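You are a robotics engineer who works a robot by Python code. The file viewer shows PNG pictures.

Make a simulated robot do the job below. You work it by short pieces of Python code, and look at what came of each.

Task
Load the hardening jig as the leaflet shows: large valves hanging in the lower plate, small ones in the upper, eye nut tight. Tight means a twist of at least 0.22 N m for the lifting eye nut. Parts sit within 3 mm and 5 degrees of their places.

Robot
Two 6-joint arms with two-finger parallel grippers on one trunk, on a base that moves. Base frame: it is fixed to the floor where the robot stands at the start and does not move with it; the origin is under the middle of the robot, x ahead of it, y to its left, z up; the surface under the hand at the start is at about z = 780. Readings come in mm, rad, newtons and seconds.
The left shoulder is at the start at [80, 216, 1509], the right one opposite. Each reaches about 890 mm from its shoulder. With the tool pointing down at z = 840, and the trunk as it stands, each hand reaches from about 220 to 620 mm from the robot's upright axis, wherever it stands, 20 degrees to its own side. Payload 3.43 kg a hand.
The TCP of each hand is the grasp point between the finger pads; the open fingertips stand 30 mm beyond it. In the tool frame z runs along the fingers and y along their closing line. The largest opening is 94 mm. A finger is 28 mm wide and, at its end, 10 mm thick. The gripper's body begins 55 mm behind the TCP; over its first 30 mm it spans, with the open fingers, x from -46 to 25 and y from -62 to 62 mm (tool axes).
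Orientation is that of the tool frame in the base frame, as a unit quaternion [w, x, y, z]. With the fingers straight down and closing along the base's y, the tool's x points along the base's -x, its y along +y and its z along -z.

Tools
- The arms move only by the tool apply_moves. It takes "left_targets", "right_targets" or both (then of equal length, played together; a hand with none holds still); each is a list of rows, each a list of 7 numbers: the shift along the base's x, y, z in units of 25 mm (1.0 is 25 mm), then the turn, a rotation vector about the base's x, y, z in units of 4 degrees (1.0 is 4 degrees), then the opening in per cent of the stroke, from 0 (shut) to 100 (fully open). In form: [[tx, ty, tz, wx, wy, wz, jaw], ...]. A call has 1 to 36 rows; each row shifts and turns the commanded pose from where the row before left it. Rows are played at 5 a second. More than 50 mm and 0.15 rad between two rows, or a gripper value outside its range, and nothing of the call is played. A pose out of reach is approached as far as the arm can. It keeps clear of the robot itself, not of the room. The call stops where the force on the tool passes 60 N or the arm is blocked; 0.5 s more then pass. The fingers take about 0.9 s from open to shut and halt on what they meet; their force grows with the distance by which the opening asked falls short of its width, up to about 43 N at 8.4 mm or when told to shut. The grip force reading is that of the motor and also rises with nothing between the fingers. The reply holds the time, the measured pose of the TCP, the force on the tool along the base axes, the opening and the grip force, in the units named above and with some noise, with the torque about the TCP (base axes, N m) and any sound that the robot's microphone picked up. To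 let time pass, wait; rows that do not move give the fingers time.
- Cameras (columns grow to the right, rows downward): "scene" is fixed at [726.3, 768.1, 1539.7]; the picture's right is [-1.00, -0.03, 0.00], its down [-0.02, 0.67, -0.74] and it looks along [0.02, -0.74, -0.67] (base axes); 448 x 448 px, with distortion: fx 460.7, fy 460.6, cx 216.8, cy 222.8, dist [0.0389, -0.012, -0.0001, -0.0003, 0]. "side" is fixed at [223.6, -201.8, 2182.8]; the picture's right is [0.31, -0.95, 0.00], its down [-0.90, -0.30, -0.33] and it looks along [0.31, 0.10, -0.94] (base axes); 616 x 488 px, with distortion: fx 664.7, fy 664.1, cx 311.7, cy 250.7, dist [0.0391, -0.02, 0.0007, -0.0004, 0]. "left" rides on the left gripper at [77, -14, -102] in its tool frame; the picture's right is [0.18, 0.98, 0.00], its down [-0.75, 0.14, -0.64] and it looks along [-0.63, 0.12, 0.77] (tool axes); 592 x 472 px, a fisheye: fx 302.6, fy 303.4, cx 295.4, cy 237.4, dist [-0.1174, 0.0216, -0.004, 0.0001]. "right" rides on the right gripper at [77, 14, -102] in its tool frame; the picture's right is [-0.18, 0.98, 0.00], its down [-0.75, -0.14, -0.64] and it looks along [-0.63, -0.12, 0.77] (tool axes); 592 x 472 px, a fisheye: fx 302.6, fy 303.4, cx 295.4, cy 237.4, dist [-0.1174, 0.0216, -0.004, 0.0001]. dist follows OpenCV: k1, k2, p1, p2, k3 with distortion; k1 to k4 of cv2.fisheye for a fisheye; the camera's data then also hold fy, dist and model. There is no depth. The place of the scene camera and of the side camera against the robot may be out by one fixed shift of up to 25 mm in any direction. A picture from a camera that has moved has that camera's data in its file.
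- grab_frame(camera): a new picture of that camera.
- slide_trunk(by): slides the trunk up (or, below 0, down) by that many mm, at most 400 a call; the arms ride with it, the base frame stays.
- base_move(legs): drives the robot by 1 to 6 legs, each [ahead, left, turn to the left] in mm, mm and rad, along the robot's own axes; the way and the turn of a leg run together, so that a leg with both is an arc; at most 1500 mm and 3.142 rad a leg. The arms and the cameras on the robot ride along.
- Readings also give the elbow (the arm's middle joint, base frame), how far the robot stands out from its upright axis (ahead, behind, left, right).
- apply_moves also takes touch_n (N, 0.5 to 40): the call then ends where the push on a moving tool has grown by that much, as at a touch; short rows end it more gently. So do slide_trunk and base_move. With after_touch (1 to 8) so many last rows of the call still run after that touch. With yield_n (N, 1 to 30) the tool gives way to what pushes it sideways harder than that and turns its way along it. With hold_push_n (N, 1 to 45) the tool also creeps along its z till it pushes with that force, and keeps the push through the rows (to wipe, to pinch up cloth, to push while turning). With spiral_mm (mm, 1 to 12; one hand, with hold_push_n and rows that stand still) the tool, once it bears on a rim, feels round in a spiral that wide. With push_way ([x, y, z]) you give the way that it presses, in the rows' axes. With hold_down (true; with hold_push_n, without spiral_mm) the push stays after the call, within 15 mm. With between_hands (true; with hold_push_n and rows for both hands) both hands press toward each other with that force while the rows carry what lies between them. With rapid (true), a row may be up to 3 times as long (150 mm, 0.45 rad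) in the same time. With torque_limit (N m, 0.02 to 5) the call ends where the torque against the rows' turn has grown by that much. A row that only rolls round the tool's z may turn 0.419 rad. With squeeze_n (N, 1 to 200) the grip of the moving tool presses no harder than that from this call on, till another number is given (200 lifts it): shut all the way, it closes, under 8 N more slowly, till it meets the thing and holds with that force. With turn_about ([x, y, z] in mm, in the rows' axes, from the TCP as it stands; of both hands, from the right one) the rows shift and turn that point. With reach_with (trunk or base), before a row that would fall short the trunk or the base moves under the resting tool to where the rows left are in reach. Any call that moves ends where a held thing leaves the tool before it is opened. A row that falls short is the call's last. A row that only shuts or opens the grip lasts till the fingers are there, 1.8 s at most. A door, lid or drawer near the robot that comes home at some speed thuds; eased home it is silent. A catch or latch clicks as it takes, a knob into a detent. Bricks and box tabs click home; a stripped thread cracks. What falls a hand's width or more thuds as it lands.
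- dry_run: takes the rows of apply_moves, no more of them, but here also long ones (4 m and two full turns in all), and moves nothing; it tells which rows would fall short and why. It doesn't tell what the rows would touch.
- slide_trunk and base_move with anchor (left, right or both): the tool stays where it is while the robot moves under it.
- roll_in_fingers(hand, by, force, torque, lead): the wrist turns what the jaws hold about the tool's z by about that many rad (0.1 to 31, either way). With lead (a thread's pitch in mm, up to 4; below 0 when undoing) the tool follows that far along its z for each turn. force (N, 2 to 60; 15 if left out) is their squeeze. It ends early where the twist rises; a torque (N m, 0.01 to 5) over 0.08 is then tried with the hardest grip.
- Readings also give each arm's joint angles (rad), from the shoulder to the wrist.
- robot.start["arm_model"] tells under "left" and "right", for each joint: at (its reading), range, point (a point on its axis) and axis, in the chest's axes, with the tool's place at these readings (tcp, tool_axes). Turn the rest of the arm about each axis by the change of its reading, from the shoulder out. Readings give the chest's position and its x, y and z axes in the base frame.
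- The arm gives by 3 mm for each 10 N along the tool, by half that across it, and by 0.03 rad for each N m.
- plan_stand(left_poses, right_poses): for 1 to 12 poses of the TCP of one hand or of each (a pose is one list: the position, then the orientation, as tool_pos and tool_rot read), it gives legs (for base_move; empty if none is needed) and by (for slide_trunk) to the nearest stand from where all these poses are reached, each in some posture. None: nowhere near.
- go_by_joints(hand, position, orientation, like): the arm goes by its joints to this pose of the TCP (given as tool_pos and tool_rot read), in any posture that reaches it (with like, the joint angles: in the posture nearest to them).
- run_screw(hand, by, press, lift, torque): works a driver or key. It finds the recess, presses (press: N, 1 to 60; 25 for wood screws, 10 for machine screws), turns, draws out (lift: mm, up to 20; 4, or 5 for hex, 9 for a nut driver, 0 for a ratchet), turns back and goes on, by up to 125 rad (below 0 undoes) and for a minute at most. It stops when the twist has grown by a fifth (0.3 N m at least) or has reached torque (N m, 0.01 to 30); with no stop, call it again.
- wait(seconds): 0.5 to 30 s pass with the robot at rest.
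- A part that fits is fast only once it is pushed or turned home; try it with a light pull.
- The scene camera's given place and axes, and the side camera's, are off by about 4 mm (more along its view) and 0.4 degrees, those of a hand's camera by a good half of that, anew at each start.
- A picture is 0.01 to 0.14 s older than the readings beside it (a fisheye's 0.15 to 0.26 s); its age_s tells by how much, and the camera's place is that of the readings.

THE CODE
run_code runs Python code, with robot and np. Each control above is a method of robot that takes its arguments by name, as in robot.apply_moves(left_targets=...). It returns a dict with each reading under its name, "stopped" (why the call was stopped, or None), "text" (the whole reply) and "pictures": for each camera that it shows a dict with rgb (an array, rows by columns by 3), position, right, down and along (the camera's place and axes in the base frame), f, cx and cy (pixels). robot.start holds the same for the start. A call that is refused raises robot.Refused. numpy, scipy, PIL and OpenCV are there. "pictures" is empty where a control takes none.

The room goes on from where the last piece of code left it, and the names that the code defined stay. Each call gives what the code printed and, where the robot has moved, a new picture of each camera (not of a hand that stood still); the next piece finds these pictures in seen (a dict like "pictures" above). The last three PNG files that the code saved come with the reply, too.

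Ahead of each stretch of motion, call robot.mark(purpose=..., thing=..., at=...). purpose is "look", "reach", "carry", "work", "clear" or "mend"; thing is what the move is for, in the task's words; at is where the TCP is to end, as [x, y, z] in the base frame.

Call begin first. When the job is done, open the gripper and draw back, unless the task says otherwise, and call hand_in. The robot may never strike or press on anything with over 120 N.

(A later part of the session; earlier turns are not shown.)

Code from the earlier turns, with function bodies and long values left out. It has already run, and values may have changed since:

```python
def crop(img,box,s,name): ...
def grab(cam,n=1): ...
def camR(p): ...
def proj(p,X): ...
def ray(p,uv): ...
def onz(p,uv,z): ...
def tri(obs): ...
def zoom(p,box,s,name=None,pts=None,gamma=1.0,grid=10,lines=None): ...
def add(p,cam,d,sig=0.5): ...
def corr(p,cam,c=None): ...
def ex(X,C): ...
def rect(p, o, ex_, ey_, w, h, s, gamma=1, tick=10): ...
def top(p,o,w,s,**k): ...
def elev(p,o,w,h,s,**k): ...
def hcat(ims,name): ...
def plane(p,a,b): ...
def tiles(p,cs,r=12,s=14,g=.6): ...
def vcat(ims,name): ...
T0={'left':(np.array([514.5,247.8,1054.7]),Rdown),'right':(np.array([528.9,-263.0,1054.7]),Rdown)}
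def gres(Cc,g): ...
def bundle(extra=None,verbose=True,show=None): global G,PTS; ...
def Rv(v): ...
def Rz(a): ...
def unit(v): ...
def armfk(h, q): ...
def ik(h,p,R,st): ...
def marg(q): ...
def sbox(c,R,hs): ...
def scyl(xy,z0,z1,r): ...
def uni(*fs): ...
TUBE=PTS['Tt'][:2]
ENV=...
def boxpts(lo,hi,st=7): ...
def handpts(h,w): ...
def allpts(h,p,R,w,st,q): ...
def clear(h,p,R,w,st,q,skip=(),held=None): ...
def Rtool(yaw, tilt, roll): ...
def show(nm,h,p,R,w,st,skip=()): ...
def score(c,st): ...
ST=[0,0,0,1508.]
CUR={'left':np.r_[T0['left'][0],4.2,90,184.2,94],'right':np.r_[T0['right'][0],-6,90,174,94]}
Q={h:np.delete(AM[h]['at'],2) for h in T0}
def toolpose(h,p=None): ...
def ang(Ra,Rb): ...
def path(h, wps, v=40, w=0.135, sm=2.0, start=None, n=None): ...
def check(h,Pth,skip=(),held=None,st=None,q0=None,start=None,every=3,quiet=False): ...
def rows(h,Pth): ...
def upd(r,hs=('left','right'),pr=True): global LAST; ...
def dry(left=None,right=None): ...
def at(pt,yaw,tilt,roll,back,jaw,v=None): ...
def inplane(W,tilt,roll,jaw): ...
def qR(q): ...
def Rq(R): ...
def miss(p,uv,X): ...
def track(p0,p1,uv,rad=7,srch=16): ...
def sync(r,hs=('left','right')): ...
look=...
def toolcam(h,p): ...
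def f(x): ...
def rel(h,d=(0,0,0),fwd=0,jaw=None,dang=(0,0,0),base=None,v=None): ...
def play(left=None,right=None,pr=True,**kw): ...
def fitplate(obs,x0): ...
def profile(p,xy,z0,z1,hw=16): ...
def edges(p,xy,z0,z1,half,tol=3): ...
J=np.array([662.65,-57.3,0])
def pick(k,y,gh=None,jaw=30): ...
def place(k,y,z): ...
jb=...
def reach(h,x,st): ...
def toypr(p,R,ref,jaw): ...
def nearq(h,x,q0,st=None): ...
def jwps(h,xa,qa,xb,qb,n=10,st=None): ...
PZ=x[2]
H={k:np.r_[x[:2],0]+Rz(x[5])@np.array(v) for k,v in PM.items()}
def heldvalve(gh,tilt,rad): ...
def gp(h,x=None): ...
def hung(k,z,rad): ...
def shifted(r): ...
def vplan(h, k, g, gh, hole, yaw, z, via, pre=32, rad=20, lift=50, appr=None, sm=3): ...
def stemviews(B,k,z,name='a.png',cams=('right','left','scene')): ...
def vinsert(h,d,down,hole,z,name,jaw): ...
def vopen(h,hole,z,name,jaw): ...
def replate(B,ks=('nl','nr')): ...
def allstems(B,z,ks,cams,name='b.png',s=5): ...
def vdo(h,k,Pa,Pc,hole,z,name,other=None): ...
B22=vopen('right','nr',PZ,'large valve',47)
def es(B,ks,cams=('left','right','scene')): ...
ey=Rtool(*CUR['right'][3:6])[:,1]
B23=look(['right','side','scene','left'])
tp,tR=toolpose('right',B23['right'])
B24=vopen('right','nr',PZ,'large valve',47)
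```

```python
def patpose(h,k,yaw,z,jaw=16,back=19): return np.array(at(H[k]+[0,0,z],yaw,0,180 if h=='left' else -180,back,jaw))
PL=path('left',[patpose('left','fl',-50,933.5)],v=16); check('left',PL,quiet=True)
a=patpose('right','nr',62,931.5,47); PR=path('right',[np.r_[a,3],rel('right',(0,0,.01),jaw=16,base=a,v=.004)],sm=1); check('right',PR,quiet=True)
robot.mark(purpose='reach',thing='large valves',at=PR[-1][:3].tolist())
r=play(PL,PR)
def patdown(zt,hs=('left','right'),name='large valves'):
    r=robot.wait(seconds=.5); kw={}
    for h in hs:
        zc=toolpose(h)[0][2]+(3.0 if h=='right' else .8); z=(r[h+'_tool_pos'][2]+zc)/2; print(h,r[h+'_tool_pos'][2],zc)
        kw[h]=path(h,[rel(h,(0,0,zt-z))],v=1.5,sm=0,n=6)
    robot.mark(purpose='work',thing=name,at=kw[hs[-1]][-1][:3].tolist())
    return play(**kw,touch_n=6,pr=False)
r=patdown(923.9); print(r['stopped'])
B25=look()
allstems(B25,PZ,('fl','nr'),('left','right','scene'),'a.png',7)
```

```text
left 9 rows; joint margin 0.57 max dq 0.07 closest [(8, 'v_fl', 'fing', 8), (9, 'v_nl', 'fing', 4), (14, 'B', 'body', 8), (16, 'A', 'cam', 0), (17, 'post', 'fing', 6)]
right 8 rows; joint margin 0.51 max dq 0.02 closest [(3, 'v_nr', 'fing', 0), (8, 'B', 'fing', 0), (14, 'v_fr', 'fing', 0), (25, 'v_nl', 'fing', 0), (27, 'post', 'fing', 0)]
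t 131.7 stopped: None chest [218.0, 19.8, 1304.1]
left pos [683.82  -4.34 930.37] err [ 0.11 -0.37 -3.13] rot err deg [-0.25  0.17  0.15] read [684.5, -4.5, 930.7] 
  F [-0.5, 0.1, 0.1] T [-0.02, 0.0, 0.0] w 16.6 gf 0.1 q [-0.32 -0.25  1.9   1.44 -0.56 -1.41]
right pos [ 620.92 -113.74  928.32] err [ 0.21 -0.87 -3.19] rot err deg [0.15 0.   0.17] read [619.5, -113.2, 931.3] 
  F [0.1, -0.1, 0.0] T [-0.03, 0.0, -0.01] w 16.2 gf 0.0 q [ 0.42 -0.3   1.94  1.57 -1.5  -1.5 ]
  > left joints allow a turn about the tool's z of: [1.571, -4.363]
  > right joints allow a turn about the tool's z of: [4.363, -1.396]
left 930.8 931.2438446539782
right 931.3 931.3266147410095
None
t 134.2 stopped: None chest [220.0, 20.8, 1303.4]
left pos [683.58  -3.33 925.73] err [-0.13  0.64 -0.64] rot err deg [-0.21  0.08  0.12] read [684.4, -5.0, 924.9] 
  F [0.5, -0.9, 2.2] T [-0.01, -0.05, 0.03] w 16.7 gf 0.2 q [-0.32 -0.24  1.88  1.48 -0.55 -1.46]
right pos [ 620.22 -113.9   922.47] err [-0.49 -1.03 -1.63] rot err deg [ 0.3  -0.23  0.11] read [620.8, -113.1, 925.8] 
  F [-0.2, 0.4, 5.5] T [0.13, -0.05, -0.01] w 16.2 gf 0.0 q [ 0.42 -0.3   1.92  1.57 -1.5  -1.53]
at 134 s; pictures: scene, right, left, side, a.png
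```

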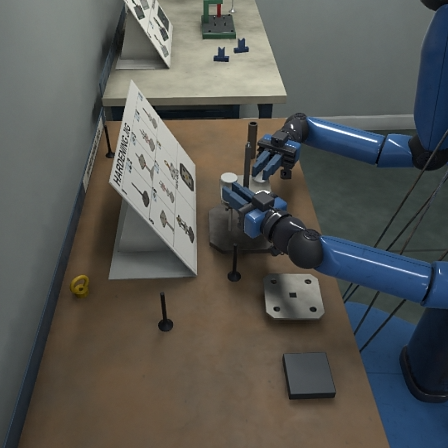

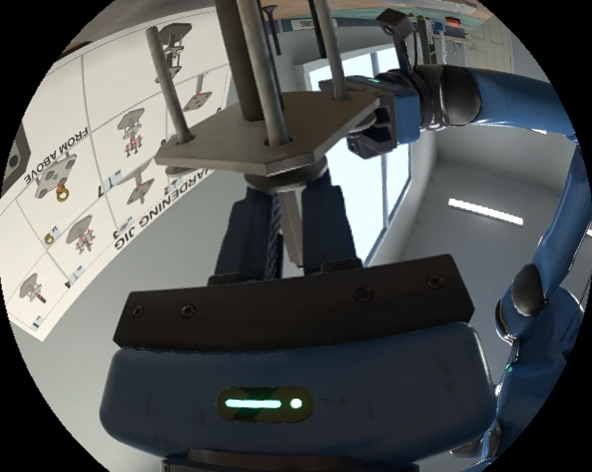

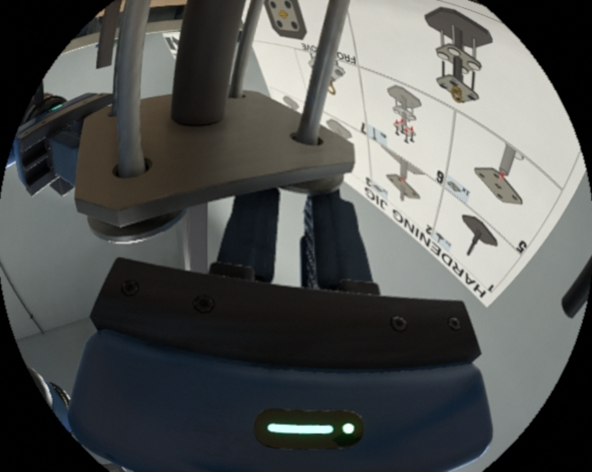

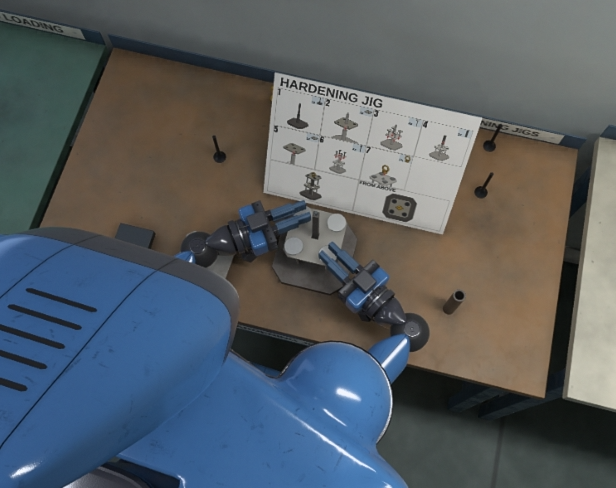

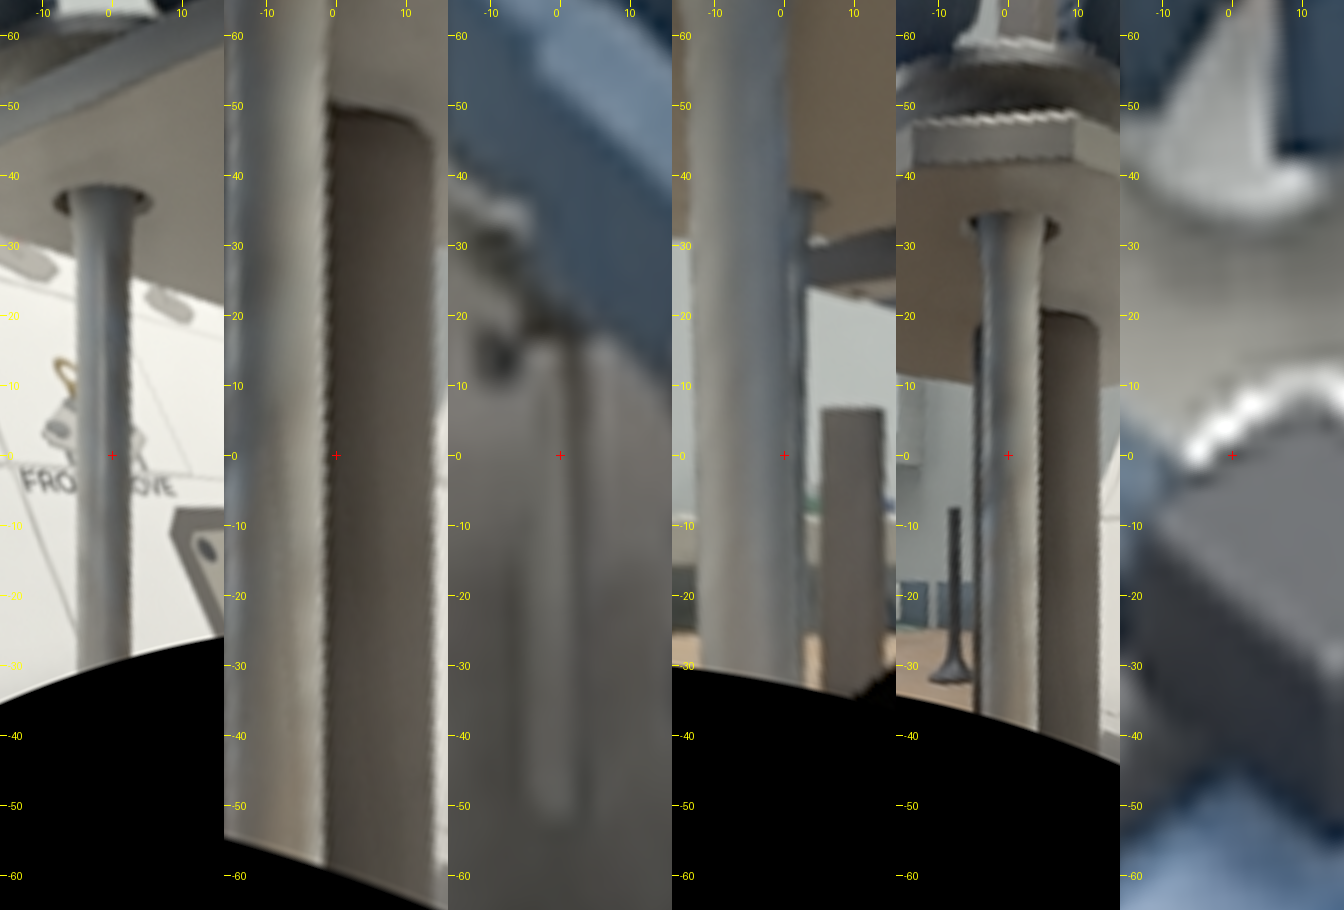

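```python
PL=path('left',[rel('left',(0,0,7.5),v=3),patpose('left','nl',-52,933.5)],v=18,sm=1); check('left',PL[2:],start=PL[1],quiet=True)
PR=path('right',[rel('right',(0,0,8),v=3),patpose('right','fr',62,932)],v=18,sm=1); check('right',PR[2:],start=PR[1],quiet=True)
robot.mark(purpose='reach',thing='large valves',at=PR[-1][:3].tolist())
r=play(PL,PR,pr=False)
r=patdown(924.3); print(r['stopped'])
B26=look()
allstems(B26,PZ,('fl','fr'),('left','right','scene'),'a.png',7)
allstems(B26,PZ,('nl','nr'),('left','right','scene'),'b.png',7)
```

```text
left 6 rows; joint margin 0.54 max dq 0.04 closest [(6, 'v_fl', 'fing', 0), (8, 'v_nl', 'fing', 4), (10, 'post', 'fing', 2), (12, 'B', 'body', 0), (25, 'A', 'cam', 0)]
right 6 rows; joint margin 0.51 max dq 0.04 closest [(4, 'v_nr', 'fing', 0), (7, 'v_fr', 'fing', 5), (9, 'post', 'fing', 3), (15, 'B', 'fing', 0), (26, 'jig', 'fing', 3)]
left 930.6 932.1534027434802
right 931.6 932.2203612436472
None
t 138.7 stopped: None chest [218.6, 21.3, 1302.8]
left pos [612.33  -8.68 925.69] err [-0.29 -0.07 -0.73] rot err deg [-0.06  0.29  0.36] read [613.5, -9.0, 925.0] 
  F [-0.2, 0.1, 2.4] T [-0.02, -0.04, 0.0] w 16.7 gf 0.4 q [-0.43 -0.41  2.01  1.52 -0.48 -1.52]
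right pos [ 691.67 -109.4   922.87] err [-1.3  -2.34 -1.52] rot err deg [ 0.23 -0.22  0.22] read [692.1, -107.3, 925.6] 
  F [0.3, 0.7, 2.6] T [0.03, -0.05, 0.03] w 16.2 gf 0.1 q [ 0.31 -0.12  1.76  1.56 -1.39 -1.5 ]
at 139 s; pictures: scene, right, left, side, a.png, b.png
```

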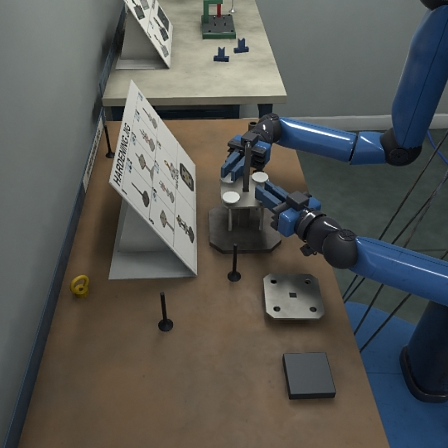

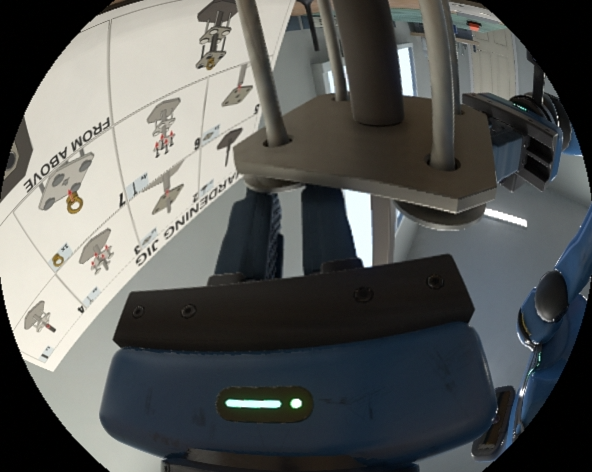

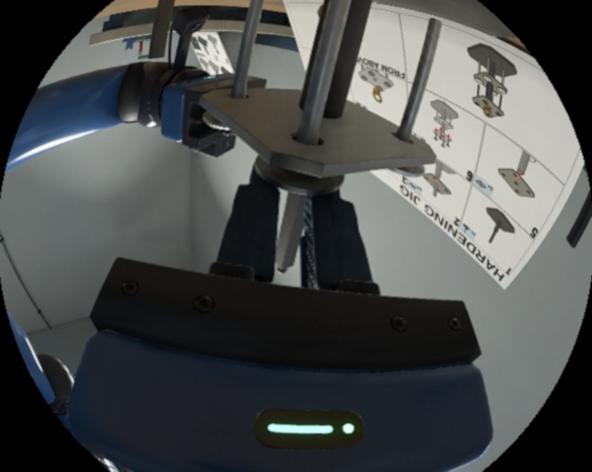

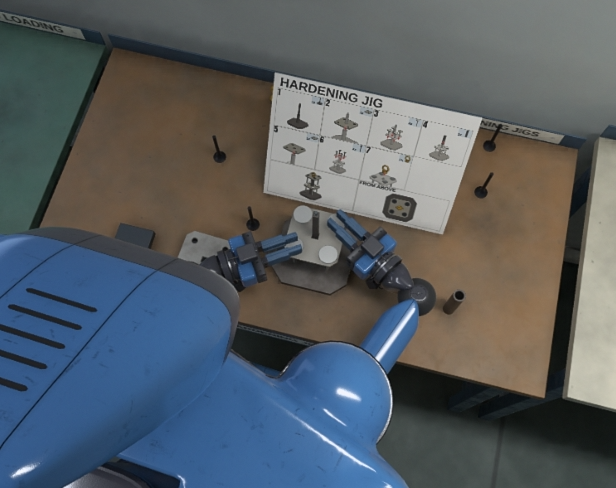

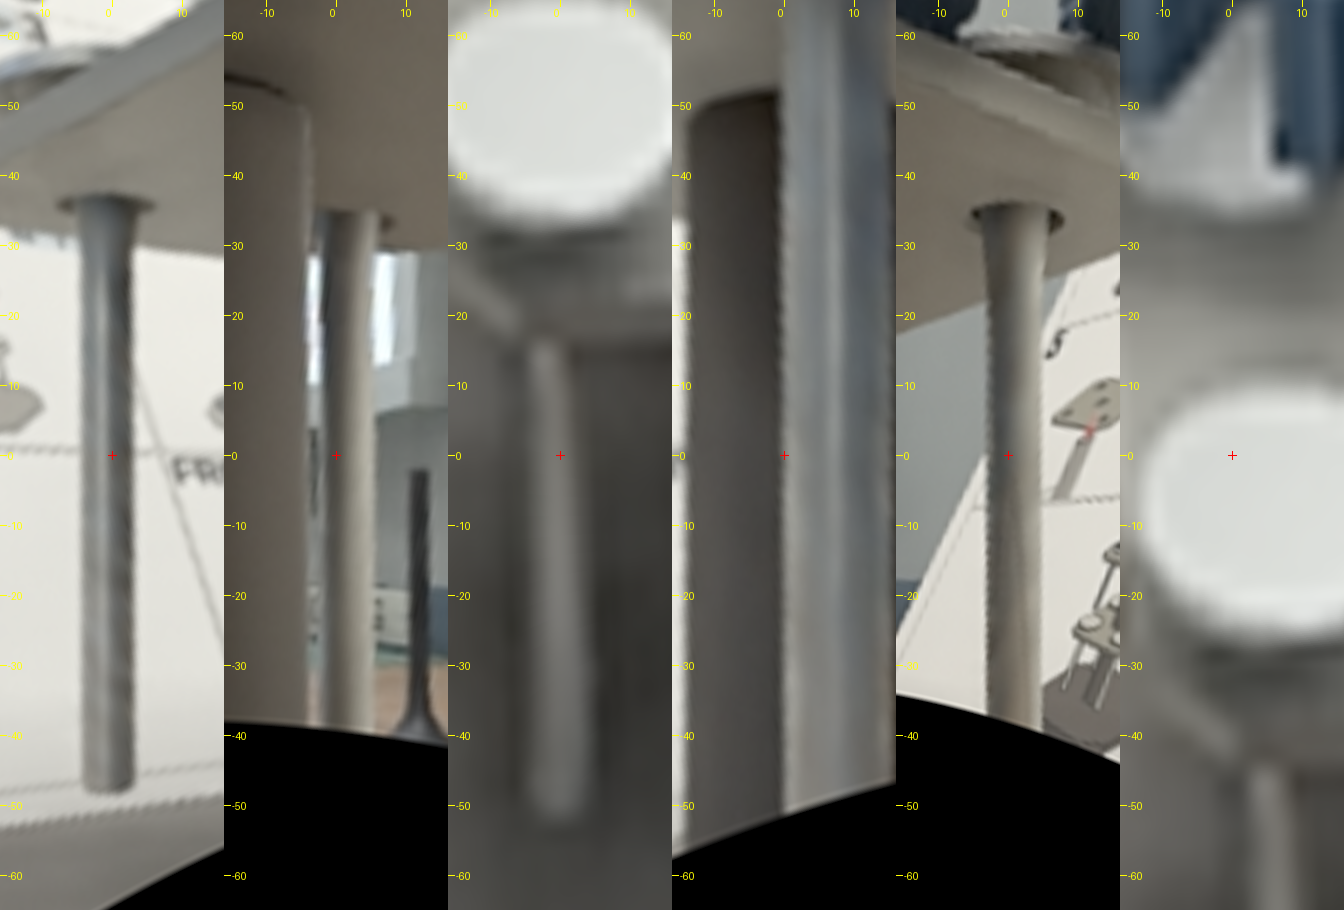

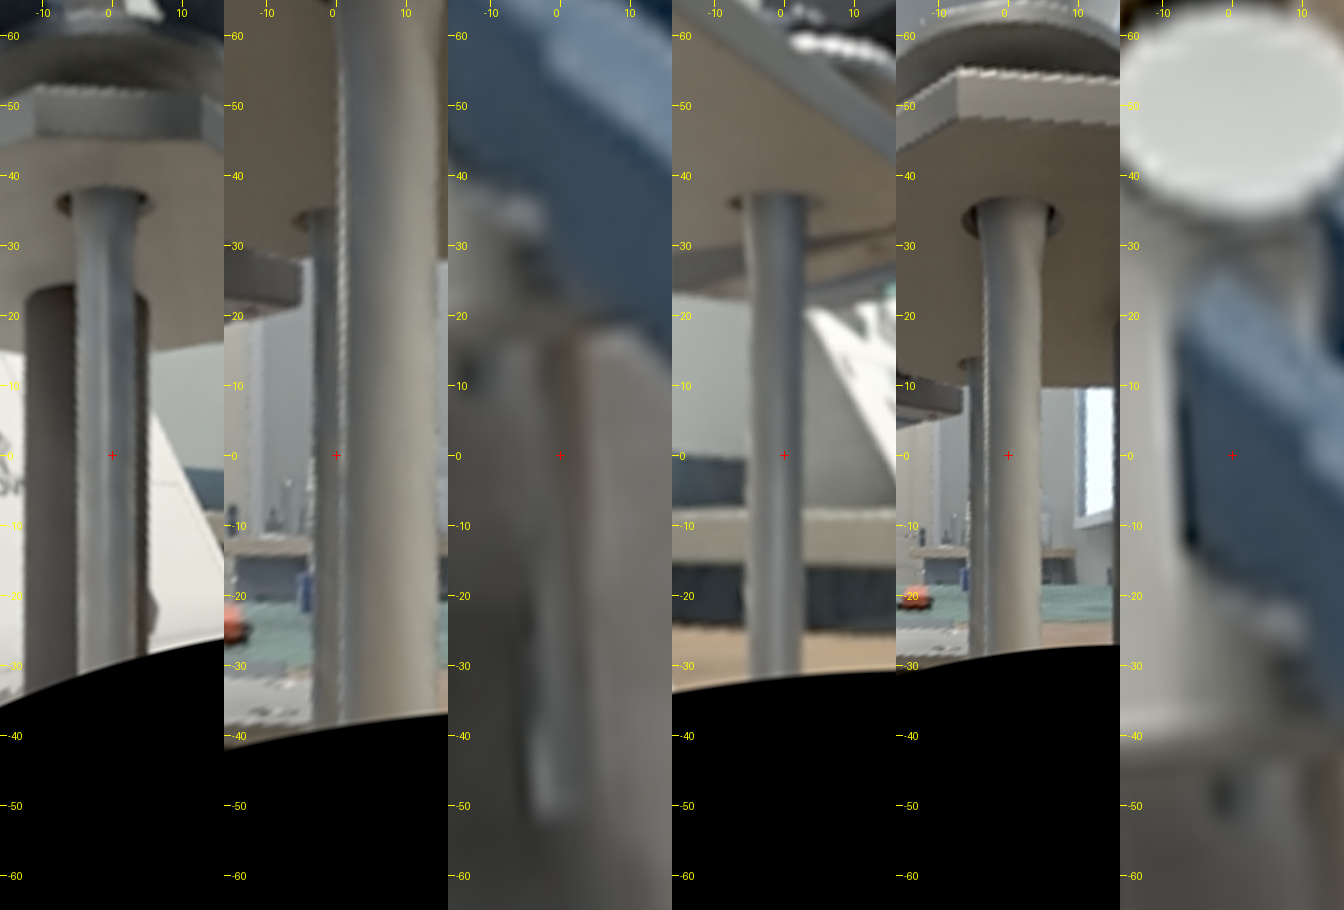

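```python
PL=path('left',[rel('left',(0,0,7),v=3),rel('left',(0,0,24),-55,jaw=40)],v=18,sm=1); check('left',PL[2:],start=PL[1],quiet=True)
gT=np.array(at(np.r_[TUBE,850],28,0,0,14,50))
PR=path('right',[rel('right',(0,0,7),v=3),rel('right',(0,0,25),-65,v=25),[575,-300,965,42,0,-70,40],rel('right',(0,0,70),-62,dang=(0,0,-12),base=gT),rel('right',(0,0,4),-40,base=gT),np.r_[gT,14]],sm=2)
q=check('right',PR[3:],start=PR[2],every=5)
th=np.linspace(0,2*np.pi,9)[:-1]; heldT=np.array([(z,12*np.cos(t),14+12*np.sin(t)) for t in th for z in range(-70,43,8)])
c0=rel('right',jaw=0,base=gT); tg=np.array(at(J+[0,0,1027+70+7],66,0,0,14,0))
Pc=path('right',[rel('right',(0,0,40),base=c0,v=22),rel('right',(0,0,12),-70,base=tg),np.r_[tg,18]],start=c0,sm=3)
q=check('right',Pc[2:],start=Pc[1],q0=q,held=heldT,skip=('tube',),every=5)
x=rel('right',(0,0,-134),base=tg); print(clear('right',x[:3],Rtool(*x[3:6]),44,ST,nearq('right',x,q),('tube',))[:5])
print(len(PR)); dry(right=PR[1::2]); dry(right=np.r_[PR[2::3],Pc[::2],[x]])
```

```text
left 5 rows; joint margin 0.4 max dq 0.05 closest [(7, 'v_nl', 'fing', 0), (17, 'B', 'fing', 0), (25, 'A', 'cam', 0), (32, 'post', 'fing', 0), (32, 'v_fl', 'fing', 0)]
0 [ 685 -122  936   62    0 -180   16] [ 0.36 -0.13  1.81  1.56 -1.44 -1.46]
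5 [ 645 -192  953   58    0 -158   21] [ 0.63 -0.18  1.9   1.58 -1.64 -1.02]
10 [ 615 -239  958   51    0 -120   29] [ 0.83 -0.22  1.96  1.6  -1.72 -0.35]
15 [ 584 -286  963   44    0  -82   37] [ 1.04 -0.23  1.99  1.62 -1.81  0.33]
20 [ 572 -347  945   36    0  -44   44] [ 1.2  -0.18  1.88  1.61 -1.82  0.93]
25 [ 576 -402  895   28    0   -8   50] [ 1.27 -0.1   1.65  1.57 -1.76  1.42]
30 [ 623 -378  850   28    0    0   50] [ 1.1  -0.08  1.49  1.57 -1.59  1.41]
right 31 rows; joint margin 0.18 max dq 0.14 closest [(8, 'v_fr', 'fing', 0), (13, 'tube', 'fing', 28), (18, 'B', 'fing', 0), (21, 'v_nr', 'fing', 0), (24, 'post', 'fing', 0)]
0 [ 624 -373  881   29    0    0    0] [ 1.09 -0.11  1.61  1.57 -1.59  1.5 ]
5 [ 626 -253 1006   47    0    0    0] [ 0.84 -0.19  2.08  1.6  -1.66  1.89]
10 [ 634 -125 1111   65    0    0    0] [ 0.44 -0.09  2.34  1.58 -1.58  2.25]
15 [ 657  -70 1104   66    0    0    0] [ 0.23 -0.08  2.31  1.45 -1.42  2.24]
right 16 rows; joint margin 0.23 max dq 0.12 closest [(9, 'post', 'held', 14), (19, 'table', 'held', 0), (96, 'v_nr', 'held', 7), (102, 'B', 'held', 7), (115, 'v_fr', 'held', 7)]
[(14, 'post', 'fing'), (14, 'v_nr', 'box'), (24, 'B', 'box'), (44, 'v_fr', 'box'), (46, 'v_nl', 'fing')]
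34
right hand would fall short: row 8, 9, 10, 11, 12 (row 8: the arm would meet the robot's body; short by 8.0 mm and 0.087 rad; another posture of the arm reaches the last pose; with reach_with the robot looks for a place from which the rows are in reach)
right hand would fall short: row 6, 7, 8 (row 6: the arm would meet the robot's body; short by 31.0 mm and 0.367 rad; another posture of the arm reaches the last pose; with reach_with the robot looks for a place from which the rows are in reach)
at 139 s; pictures: scene, side
```

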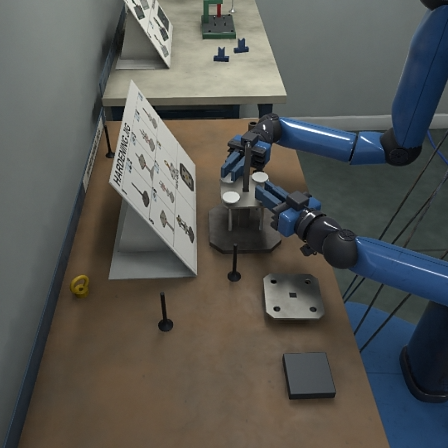

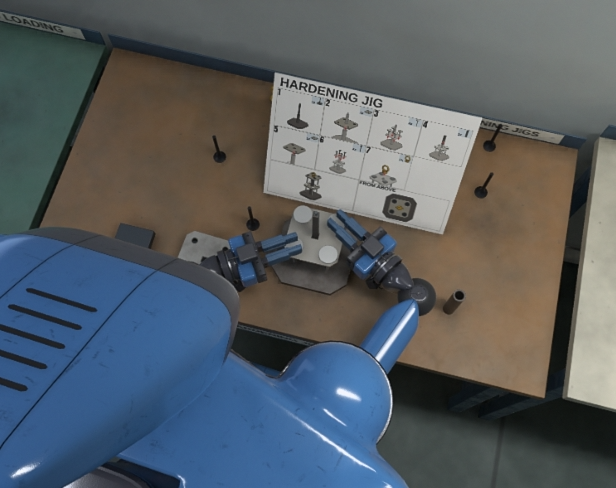

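```python
ST3=(58,20,0,1303)
for nm,h,x,sk in jb:
    if nm in('A','Apre','pl2','pl2b'): print(nm,reach(h,x,ST3))
PR=path('right',[rel('right',(0,0,7),v=3),rel('right',(0,0,24),-55,jaw=24)],v=18,sm=1)
robot.mark(purpose='clear',thing='large valves',at=PR[-1][:3].tolist())
r=play(PL,PR,pr=False)
```

```text
A (row 1: joint 4 at its end (1 is at the shoulder); short by 126.0 mm and 1.047 rad; another posture of the arm reaches the last pose; with reach_with the robot looks for a place from which the rows are in reach
Apre (row 1: joint 4 at its end (1 is at the shoulder); short by 130.0 mm and 1.082 rad; another posture of the arm reaches the last pose; with reach_with the robot looks for a place from which the rows are in reach
pl2 (row 1: joint 4 at its end (1 is at the shoulder); short by 134.0 mm and 1.292 rad; another posture of the arm reaches the last pose; with reach_with the robot looks for a place from which the rows are in reach
pl2b (row 1: joint 4 at its end (1 is at the shoulder); short by 110.0 mm and 1.309 rad; another posture of the arm reaches the last pose; with reach_with the robot looks for a place from which the rows are in reach
at 141 s; pictures: scene, right, left, side
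```

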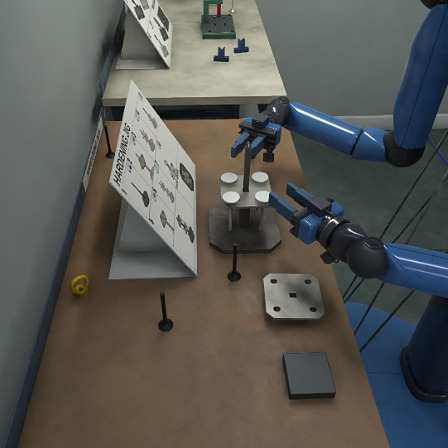

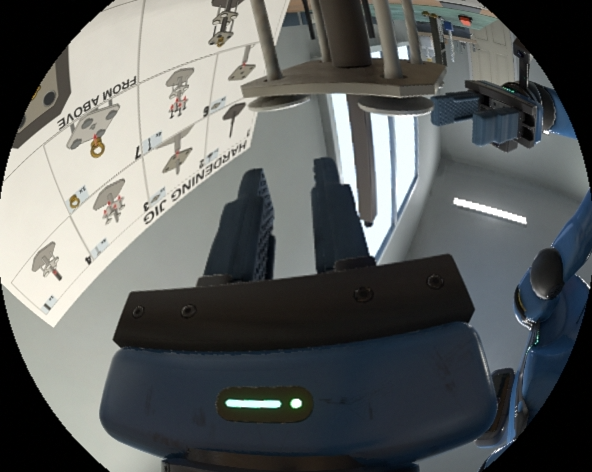

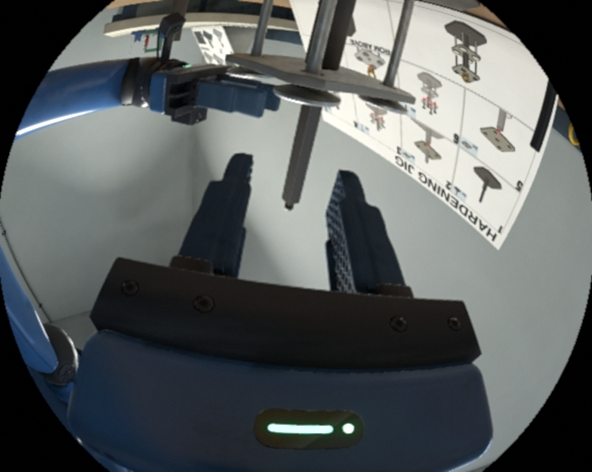

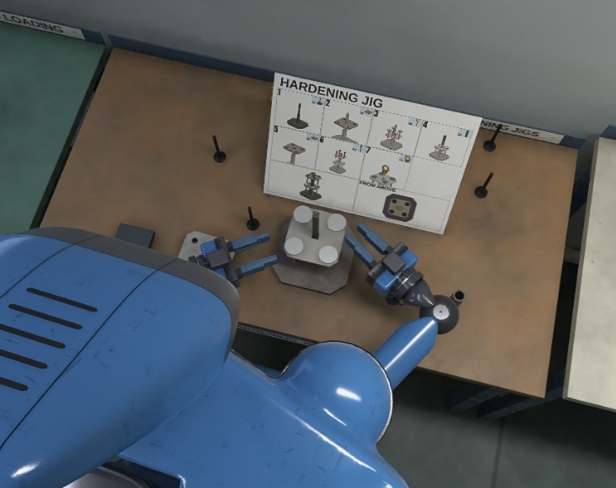

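```python
B27=look()
def ride(d):
    w=[]
    for h in T0:
        for t in np.linspace(0,1,16):
            st=(ST[0]+d[0]*t,ST[1]+d[1]*t,ST[2],ST[3]+d[2]*t); w+=[(*c,h,round(t,1)) for c in clear(h,CUR[h][:3]+t*np.array(d),Rtool(*CUR[h][3:6]),CUR[h][6],st,Q[h])[:1]]
    return sorted(w)[:3]
w=ride((-160,0,0)); print(w)
if w[0][0]>15:
    robot.mark(purpose='reach',thing='spacer tube',at=gT[:3].tolist())
    r=robot.base_move(legs=[[-160,0,0]]); print(r['stopped'])
    r=robot.wait(seconds=.5); shifted(r)
    gT=np.array(at(np.r_[TUBE,850],12,0,0,14,50))
    PR=path('right',[rel('right',(0,0,30),-75,dang=(0,0,-14),base=gT),rel('right',(0,0,4),-40,base=gT),np.r_[gT,14]],sm=2)
    q=check('right',PR,every=5); dry(right=PR)
    c0=rel('right',jaw=0,base=gT); tg=np.array(at(J+[0,0,1027+70+7],49,0,0,14,0))
    Pc=path('right',[rel('right',(0,0,40),base=c0,v=22),rel('right',(0,-25,12),-50,base=tg),np.r_[tg,18]],start=c0,sm=3)
    q=check('right',Pc[2:],start=Pc[1],q0=q,held=heldT,skip=('tube',),every=5)
    x=rel('right',(0,0,-134),base=tg); print(clear('right',x[:3],Rtool(*x[3:6]),44,ST,nearq('right',x,q),('tube',))[:5])
    dry(right=np.r_[PR[2::3],Pc[::2],[x]])
```

```text
t 141.1 stopped: None chest [219.0, 21.2, 1302.8]
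left pos [578.95  34.26 947.03] err [ 0.18 -0.46 -3.4 ] rot err deg [-0.14  0.26  0.24] read [578.1, 34.0, 947.3] 
  F [0.4, 1.4, 0.2] T [0.0, -0.01, -0.01] w 39.9 gf 0.1 q [-0.27 -0.56  2.15  1.53 -0.64 -1.51]
right pos [ 665.55 -157.04  945.26] err [-1.59 -1.42 -3.13] rot err deg [0.18 0.01 0.02] read [665.0, -155.3, 947.4] 
  F [-0.4, -0.2, -0.4] T [0.03, 0.01, 0.02] w 24.6 gf 0.1 q [ 0.48 -0.14  1.86  1.57 -1.57 -1.43]
[(25, 'v_nr', 'fing', 'right', np.float64(0.1)), (25, 'v_nr', 'fing', 'right', np.float64(0.2)), (25, 'v_nr', 'fing', 'right', np.float64(0.3))]
None
left cam [418.2   34.82 947.92] read [419.4, 35.3, 948.3] fk [418.42  34.47 948.72]
right cam [ 504.81 -155.64  945.7 ] read [505.2, -155.9, 948.5] fk [ 504.47 -154.94  948.21]
0 [ 505 -158  947   61    0 -178   24] [ 0.49 -0.14  1.85  1.57 -1.56 -1.4 ]
5 [ 514 -206  933   51    0 -144   30] [ 0.61 -0.15  1.82  1.56 -1.5  -0.85]
10 [ 524 -257  918   40    0 -108   35] [ 0.71 -0.15  1.77  1.56 -1.41 -0.26]
15 [ 533 -308  904   30    0  -72   41] [ 0.78 -0.14  1.71  1.57 -1.3   0.32]
20 [ 543 -358  889   19    0  -36   47] [ 0.83 -0.11  1.64  1.59 -1.16  0.89]
25 [ 581 -383  857   12    0   -2   50] [ 0.76 -0.03  1.46  1.67 -0.98  1.36]
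29 [ 622 -374  850   12    0    0   50] [ 0.67  0.05  1.35  1.72 -0.89  1.34]
right 30 rows; joint margin 0.44 max dq 0.12 closest [(13, 'tube', 'fing', 27), (24, 'table', 'box', 28), (81, 'B', 'fing', 1), (85, 'v_nr', 'fing', 0), (128, 'v_nl', 'fing', 0)]
every row is in reach
0 [ 622 -369  881   13    0    0    0] [ 0.66  0.02  1.47  1.63 -0.88  1.47]
5 [ 621 -250 1006   31    0    0    0] [ 0.48 -0.01  1.9   1.38 -1.05  1.94]
10 [ 627 -122 1111   48    0    0    0] [ 0.23  0.14  2.08  1.25 -1.18  2.28]
15 [ 653  -68 1104   49    0    0    0] [ 0.08  0.18  2.    1.17 -1.06  2.29]
right 16 rows; joint margin 0.49 max dq 0.13 closest [(9, 'post', 'held', 14), (19, 'table', 'held', 0), (96, 'v_nr', 'held', 7), (102, 'B', 'held', 7), (116, 'v_fr', 'held', 7)]
[(14, 'post', 'fing'), (14, 'v_nr', 'box'), (24, 'B', 'box'), (45, 'v_fr', 'fing'), (45, 'v_nl', 'fing')]
every row is in reach
at 144 s; pictures: scene, right, left, side
```

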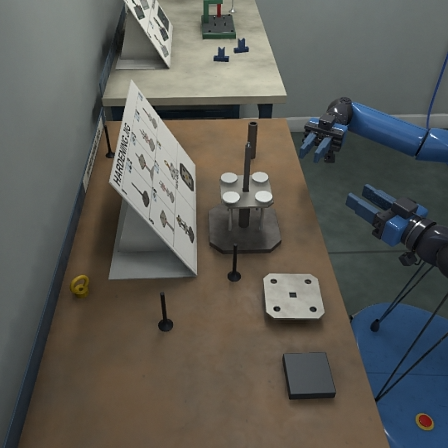

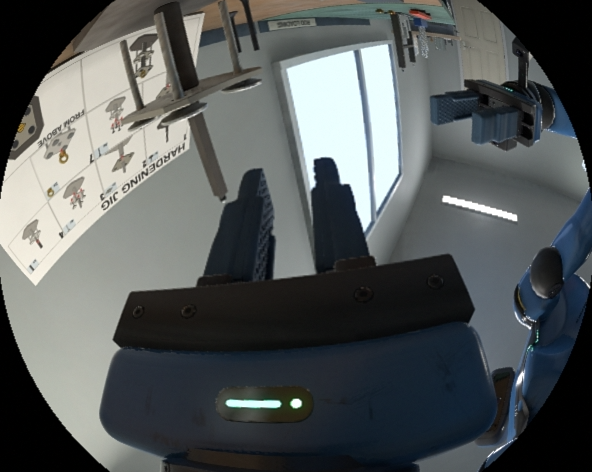

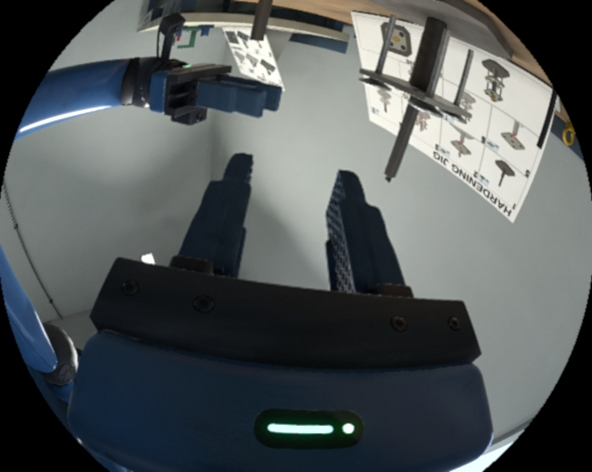

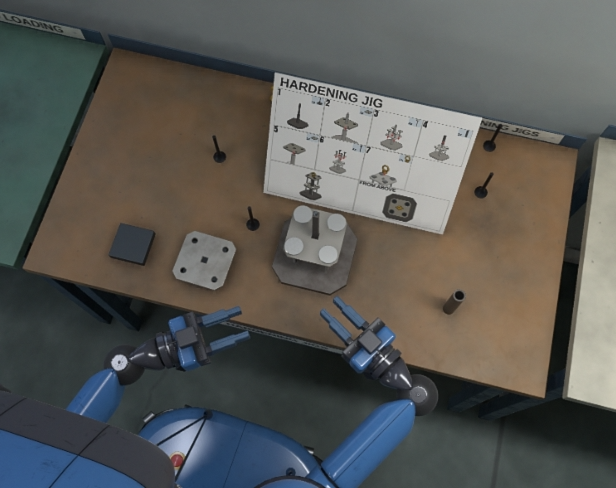

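```python
r=play(right=PR,pr=False)
r=play(right=[rel('right',jaw=0)],pr=False); print(r['right_grip_width'],r['right_force'])
if 20<r['right_grip_width']<28:
    del ENV['tube']
    robot.mark(purpose='carry',thing='spacer tube',at=[653,-68,970])
    r=play(right=Pc,pr=False)
    B28=look()
    hcat([elev(B28[c],J+[0,0,1075],50,190,5.5,gamma=.6) for c in('left','right','scene','side')],'a.png')
    for c,z0,z1 in(('left',1042,1070),('scene',1045,1065),('right',1128,1140),('side',1050,1070)): print(c,'tube',edges(B28[c],J,z0,z1,12.5))
    for c,z0,z1 in(('left',980,1008),('scene',965,985)): print(c,'post',edges(B28[c],J,z0,z1,7))
```

```text
25.4 [0.4, 0.0, -0.5]
t 156.0 stopped: None chest [59.6, 21.0, 1303.1]
left pos [418.75  34.71 947.67] err [-0.11 -0.26 -0.64] rot err deg [-0.12  0.22 -0.  ] read [420.0, 35.3, 948.1] 
  F [0.8, 0.1, 0.3] T [-0.01, -0.05, -0.04] w 39.9 gf 0.0 q [-0.26 -0.56  2.16  1.53 -0.64 -1.51]
right pos [ 655.28  -68.62 1104.74] err [ 1.82 -0.76  0.74] rot err deg [-0.36  0.23 -0.14] read [653.9, -67.6, 1105.8] 
  F [-0.4, -0.5, -3.1] T [-0.02, 0.04, -0.01] w 25.3 gf 42.6 q [ 0.07  0.18  2.01  1.15 -1.06  2.3 ]
left tube (np.float64(1.31), np.float64(25.11), array([-0.46, -0.89]))
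scene tube (np.float64(1.26), np.float64(25.42), array([-1.  ,  0.06]))
right tube (np.float64(1.72), np.float64(25.92), array([ 0.84, -0.54]))
side tube (np.float64(0.08), np.float64(28.66), array([ 0.29, -0.96]))
left post (np.float64(-0.88), np.float64(15.12), array([-0.46, -0.89]))
scene post (np.float64(0.04), np.float64(12.66), array([-1.  ,  0.06]))
at 156 s; pictures: scene, right, left, side, a.png
```

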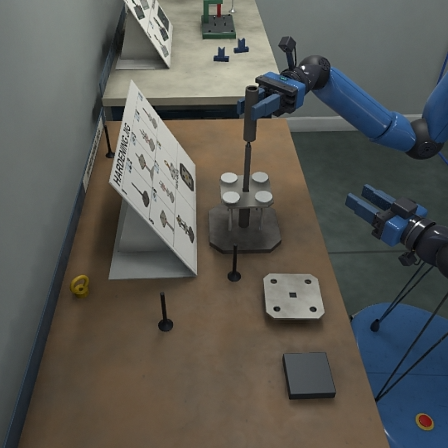

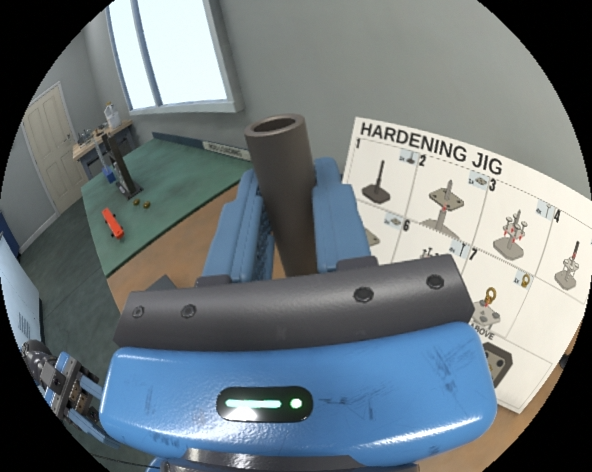

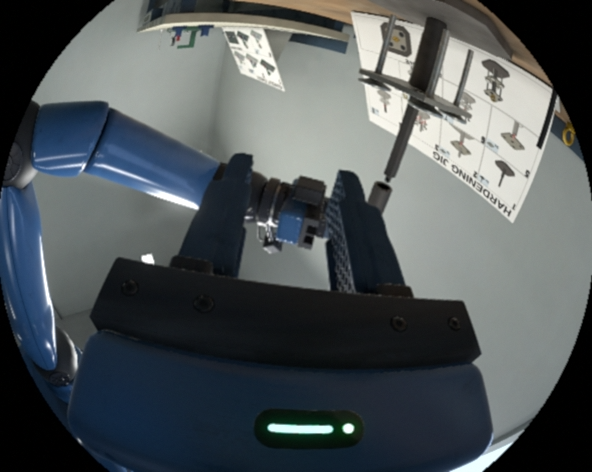

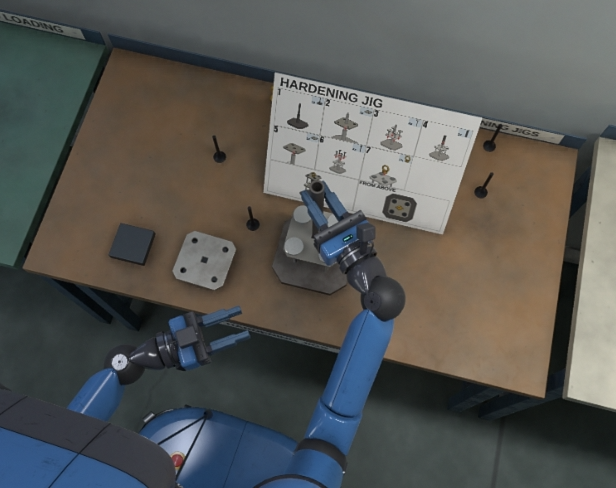

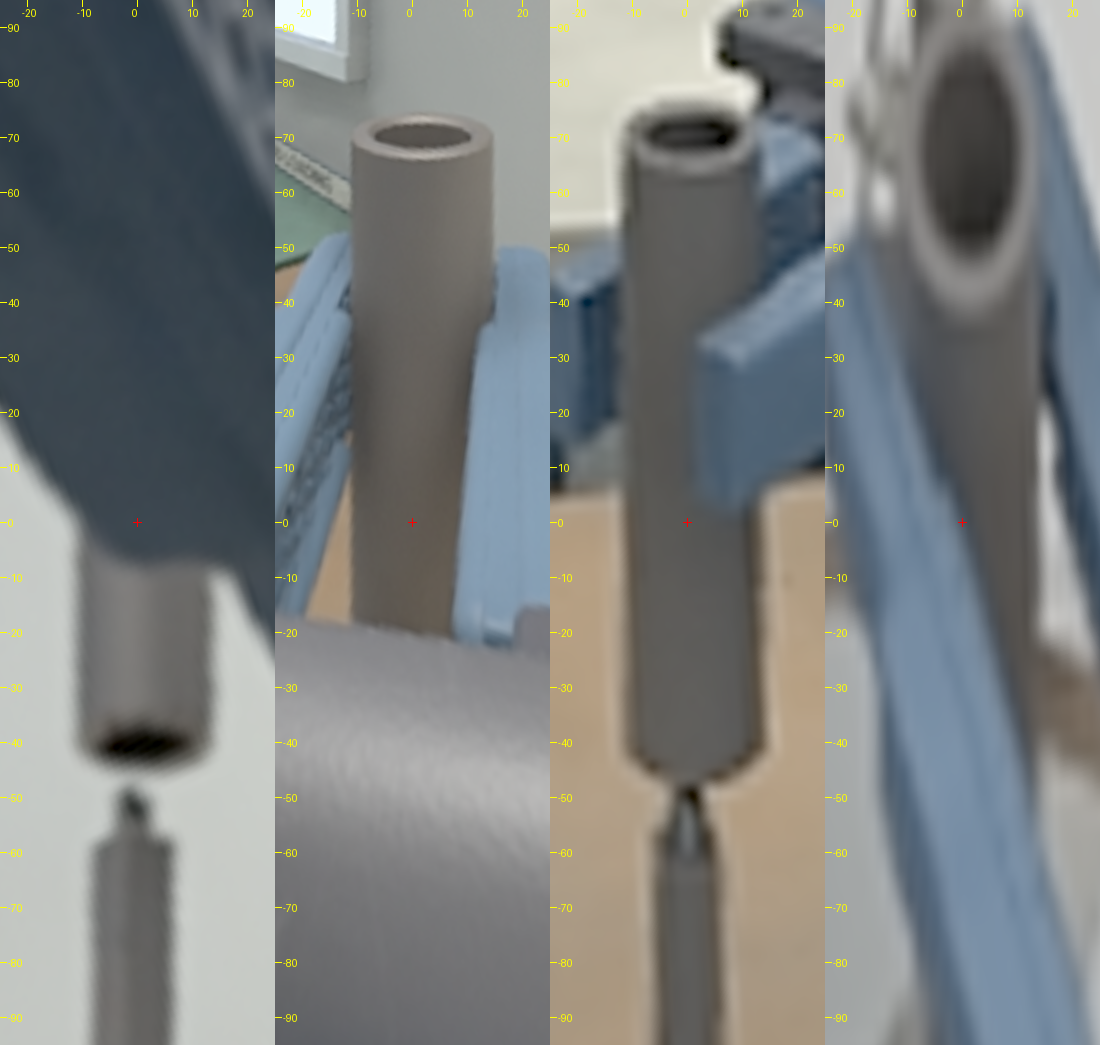

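```python
a=rel('right',(1.4,1.7,-8)); b=rel('right',(0,0,-24),base=a)
r=play(right=path('right',[a,b],v=3,sm=1),touch_n=5)
if not r['stopped']:
    F=np.array(r['right_force']); d=np.clip(F[:2]*.2,-1,1)*(np.abs(F[:2])>1.5)
    a=rel('right',(d[0],d[1],-10)); b=rel('right',(-.3,0,-86),base=a); c=rel('right',(0,0,-9),base=b,v=1.5)
    r=play(right=path('right',[a,b,c],v=4.8,sm=0),touch_n=7)
```

```text
t 158.8 stopped: None chest [59.6, 21.0, 1303.1]
right pos [ 657.71  -66.72 1074.38] err [ 2.84 -0.55  2.38] rot err deg [-0.2   0.23 -0.16] read [656.1, -66.5, 1072.7] 
  F [0.9, 0.3, -2.9] T [-0.06, 0.0, -0.06] w 25.3 gf 42.9 q [ 0.07  0.14  1.95  1.21 -1.02  2.2 ]
  > right joints allow a turn about the tool's z of: [0.698, -5.061]
t 165.1 stopped: stopped in row 27 (right hand): the force on the tool changed by as much as was asked; the commanded pose now lies on the row's line, as far along as the tool got chest [59.0, 21.1, 1303.0]
right pos [656.15 -66.31 971.89] err [ 1.58 -0.15  0.36] rot err deg [ 0.08  0.03 -0.21] read [655.6, -65.6, 971.2] 
  F [0.3, 0.0, 1.0] T [0.02, 0.02, 0.01] w 25.3 gf 43.0 q [ 0.07  0.07  1.7   1.42 -0.93  1.82]
  > right joints allow a turn about the tool's z of: [1.047, -4.712]
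  > stopped in row 27 (right hand): the force on the tool changed by as much as was asked; the commanded pose now lies on the row's line, as far along as the tool got
at 165 s; pictures: scene, right, side
```

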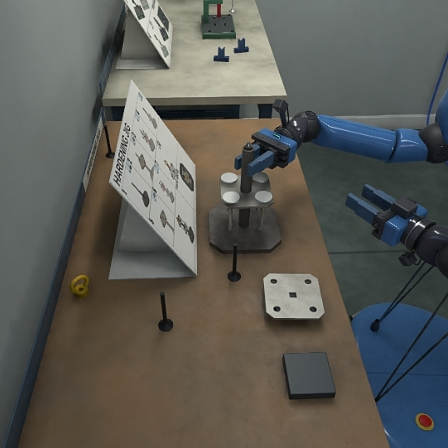

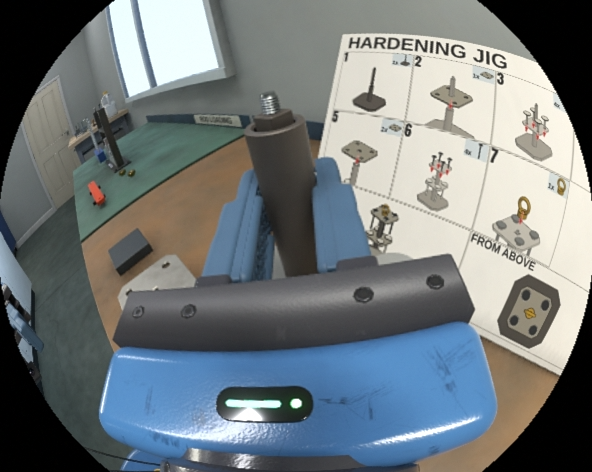

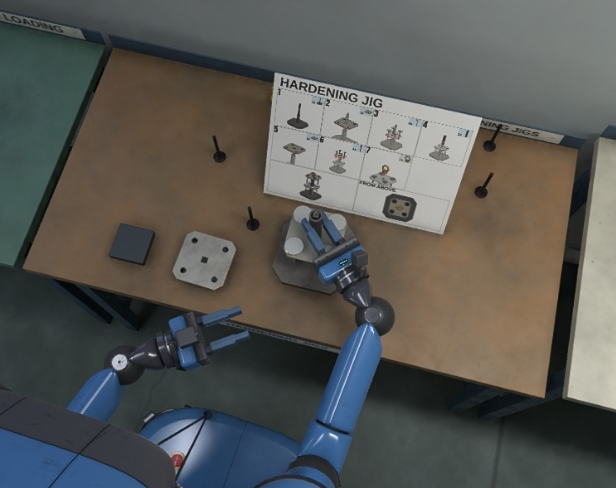

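```python
B29=look()
hcat([elev(B29['right'],J+[0,0,1012],40,40,18,gamma=.7,tick=2),elev(B29['left'],J+[0,0,920],150,240,3.2,gamma=.7)],'a.png')
ENV['post']=uni(scyl(J,890,1010,12.8),scyl(J,890,1016,8),scyl(J,890,1026,4))
ENV['rA']=sbox(np.r_[PTS['Ac'][:2],790],Rz(1.3),(40,40,10));ENV['rB']=sbox(np.r_[PTS['Bc'][:2],790],Rz(8.1),(41,41,10))
hcat([top(B29['side'],np.r_[PTS['Bc'][:2],800],130,5,gamma=.7),top(B29['side'],PTS['Ac'],130,5,gamma=.7)],'b.png')
preA=np.array(at(PTS['Ac']+[0,0,0],1.3,0,90,104,14))
qa=nearq('left',CUR['left'],Q['left']); mid=rel('left',(0,-8,14),-8,base=preA); qb=nearq('left',mid,np.array([0,0,1.5,1.2,.5,.5])); print(qa,qb)
PL=path('left',jwps('left',CUR['left'],qa,mid,qb)+[np.r_[preA,10]],v=30)
check('left',PL,every=3); dry(PL)
```

```text
t 165.6 stopped: None chest [59.1, 21.1, 1303.1]
left pos [418.42  34.82 947.8 ] err [-0.43 -0.15 -0.51] rot err deg [-0.12  0.19  0.  ] read [419.7, 35.3, 948.2] 
  F [-0.2, 0.6, -0.4] T [-0.01, 0.0, 0.01] w 39.9 gf 0.0 q [-0.26 -0.56  2.16  1.53 -0.64 -1.51]
right pos [656.22 -66.31 971.96] err [ 1.66 -0.15  0.44] rot err deg [ 0.08  0.06 -0.22] read [655.6, -65.6, 971.2] 
  F [0.2, -0.1, 1.0] T [0.0, 0.02, -0.03] w 25.3 gf 42.3 q [ 0.07  0.07  1.7   1.42 -0.93  1.82]
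[-0.26 -0.56  2.16  1.53 -0.64 -1.52] [-0.66 -0.5   1.71  1.15  0.76  0.55]
0 [421  36 945 -51   0 178  40] [-0.27 -0.55  2.15  1.53 -0.62 -1.49]
3 [442  50 909 -41   4 161  35] [-0.33 -0.55  2.08  1.47 -0.39 -1.16]
6 [458  71 872 -31   8 143  31] [-0.41 -0.54  1.99  1.41 -0.13 -0.78]
9 [466  98 842 -19   9 126  25] [-0.49 -0.53  1.9   1.3   0.15 -0.33]
12 [465 127 824  -8   6 109  20] [-0.57 -0.52  1.81  1.23  0.45  0.1 ]
15 [457 154 818   0   1  92  15] [-0.64 -0.5   1.71  1.15  0.72  0.52]
18 [463 164 805   1   0  90  14] [-0.58 -0.48  1.64  1.05  0.71  0.65]
left 19 rows; joint margin 0.41 max dq 0.26 closest [(4, 'table', 'fing', 18), (13, 'A', 'fing', 11), (32, 'rA', 'fing', 11), (108, 'jig', 'fing', 8), (114, 'rB', 'fing', 18)]
every row is in reach
at 166 s; pictures: scene, right, side, a.png, b.png
```

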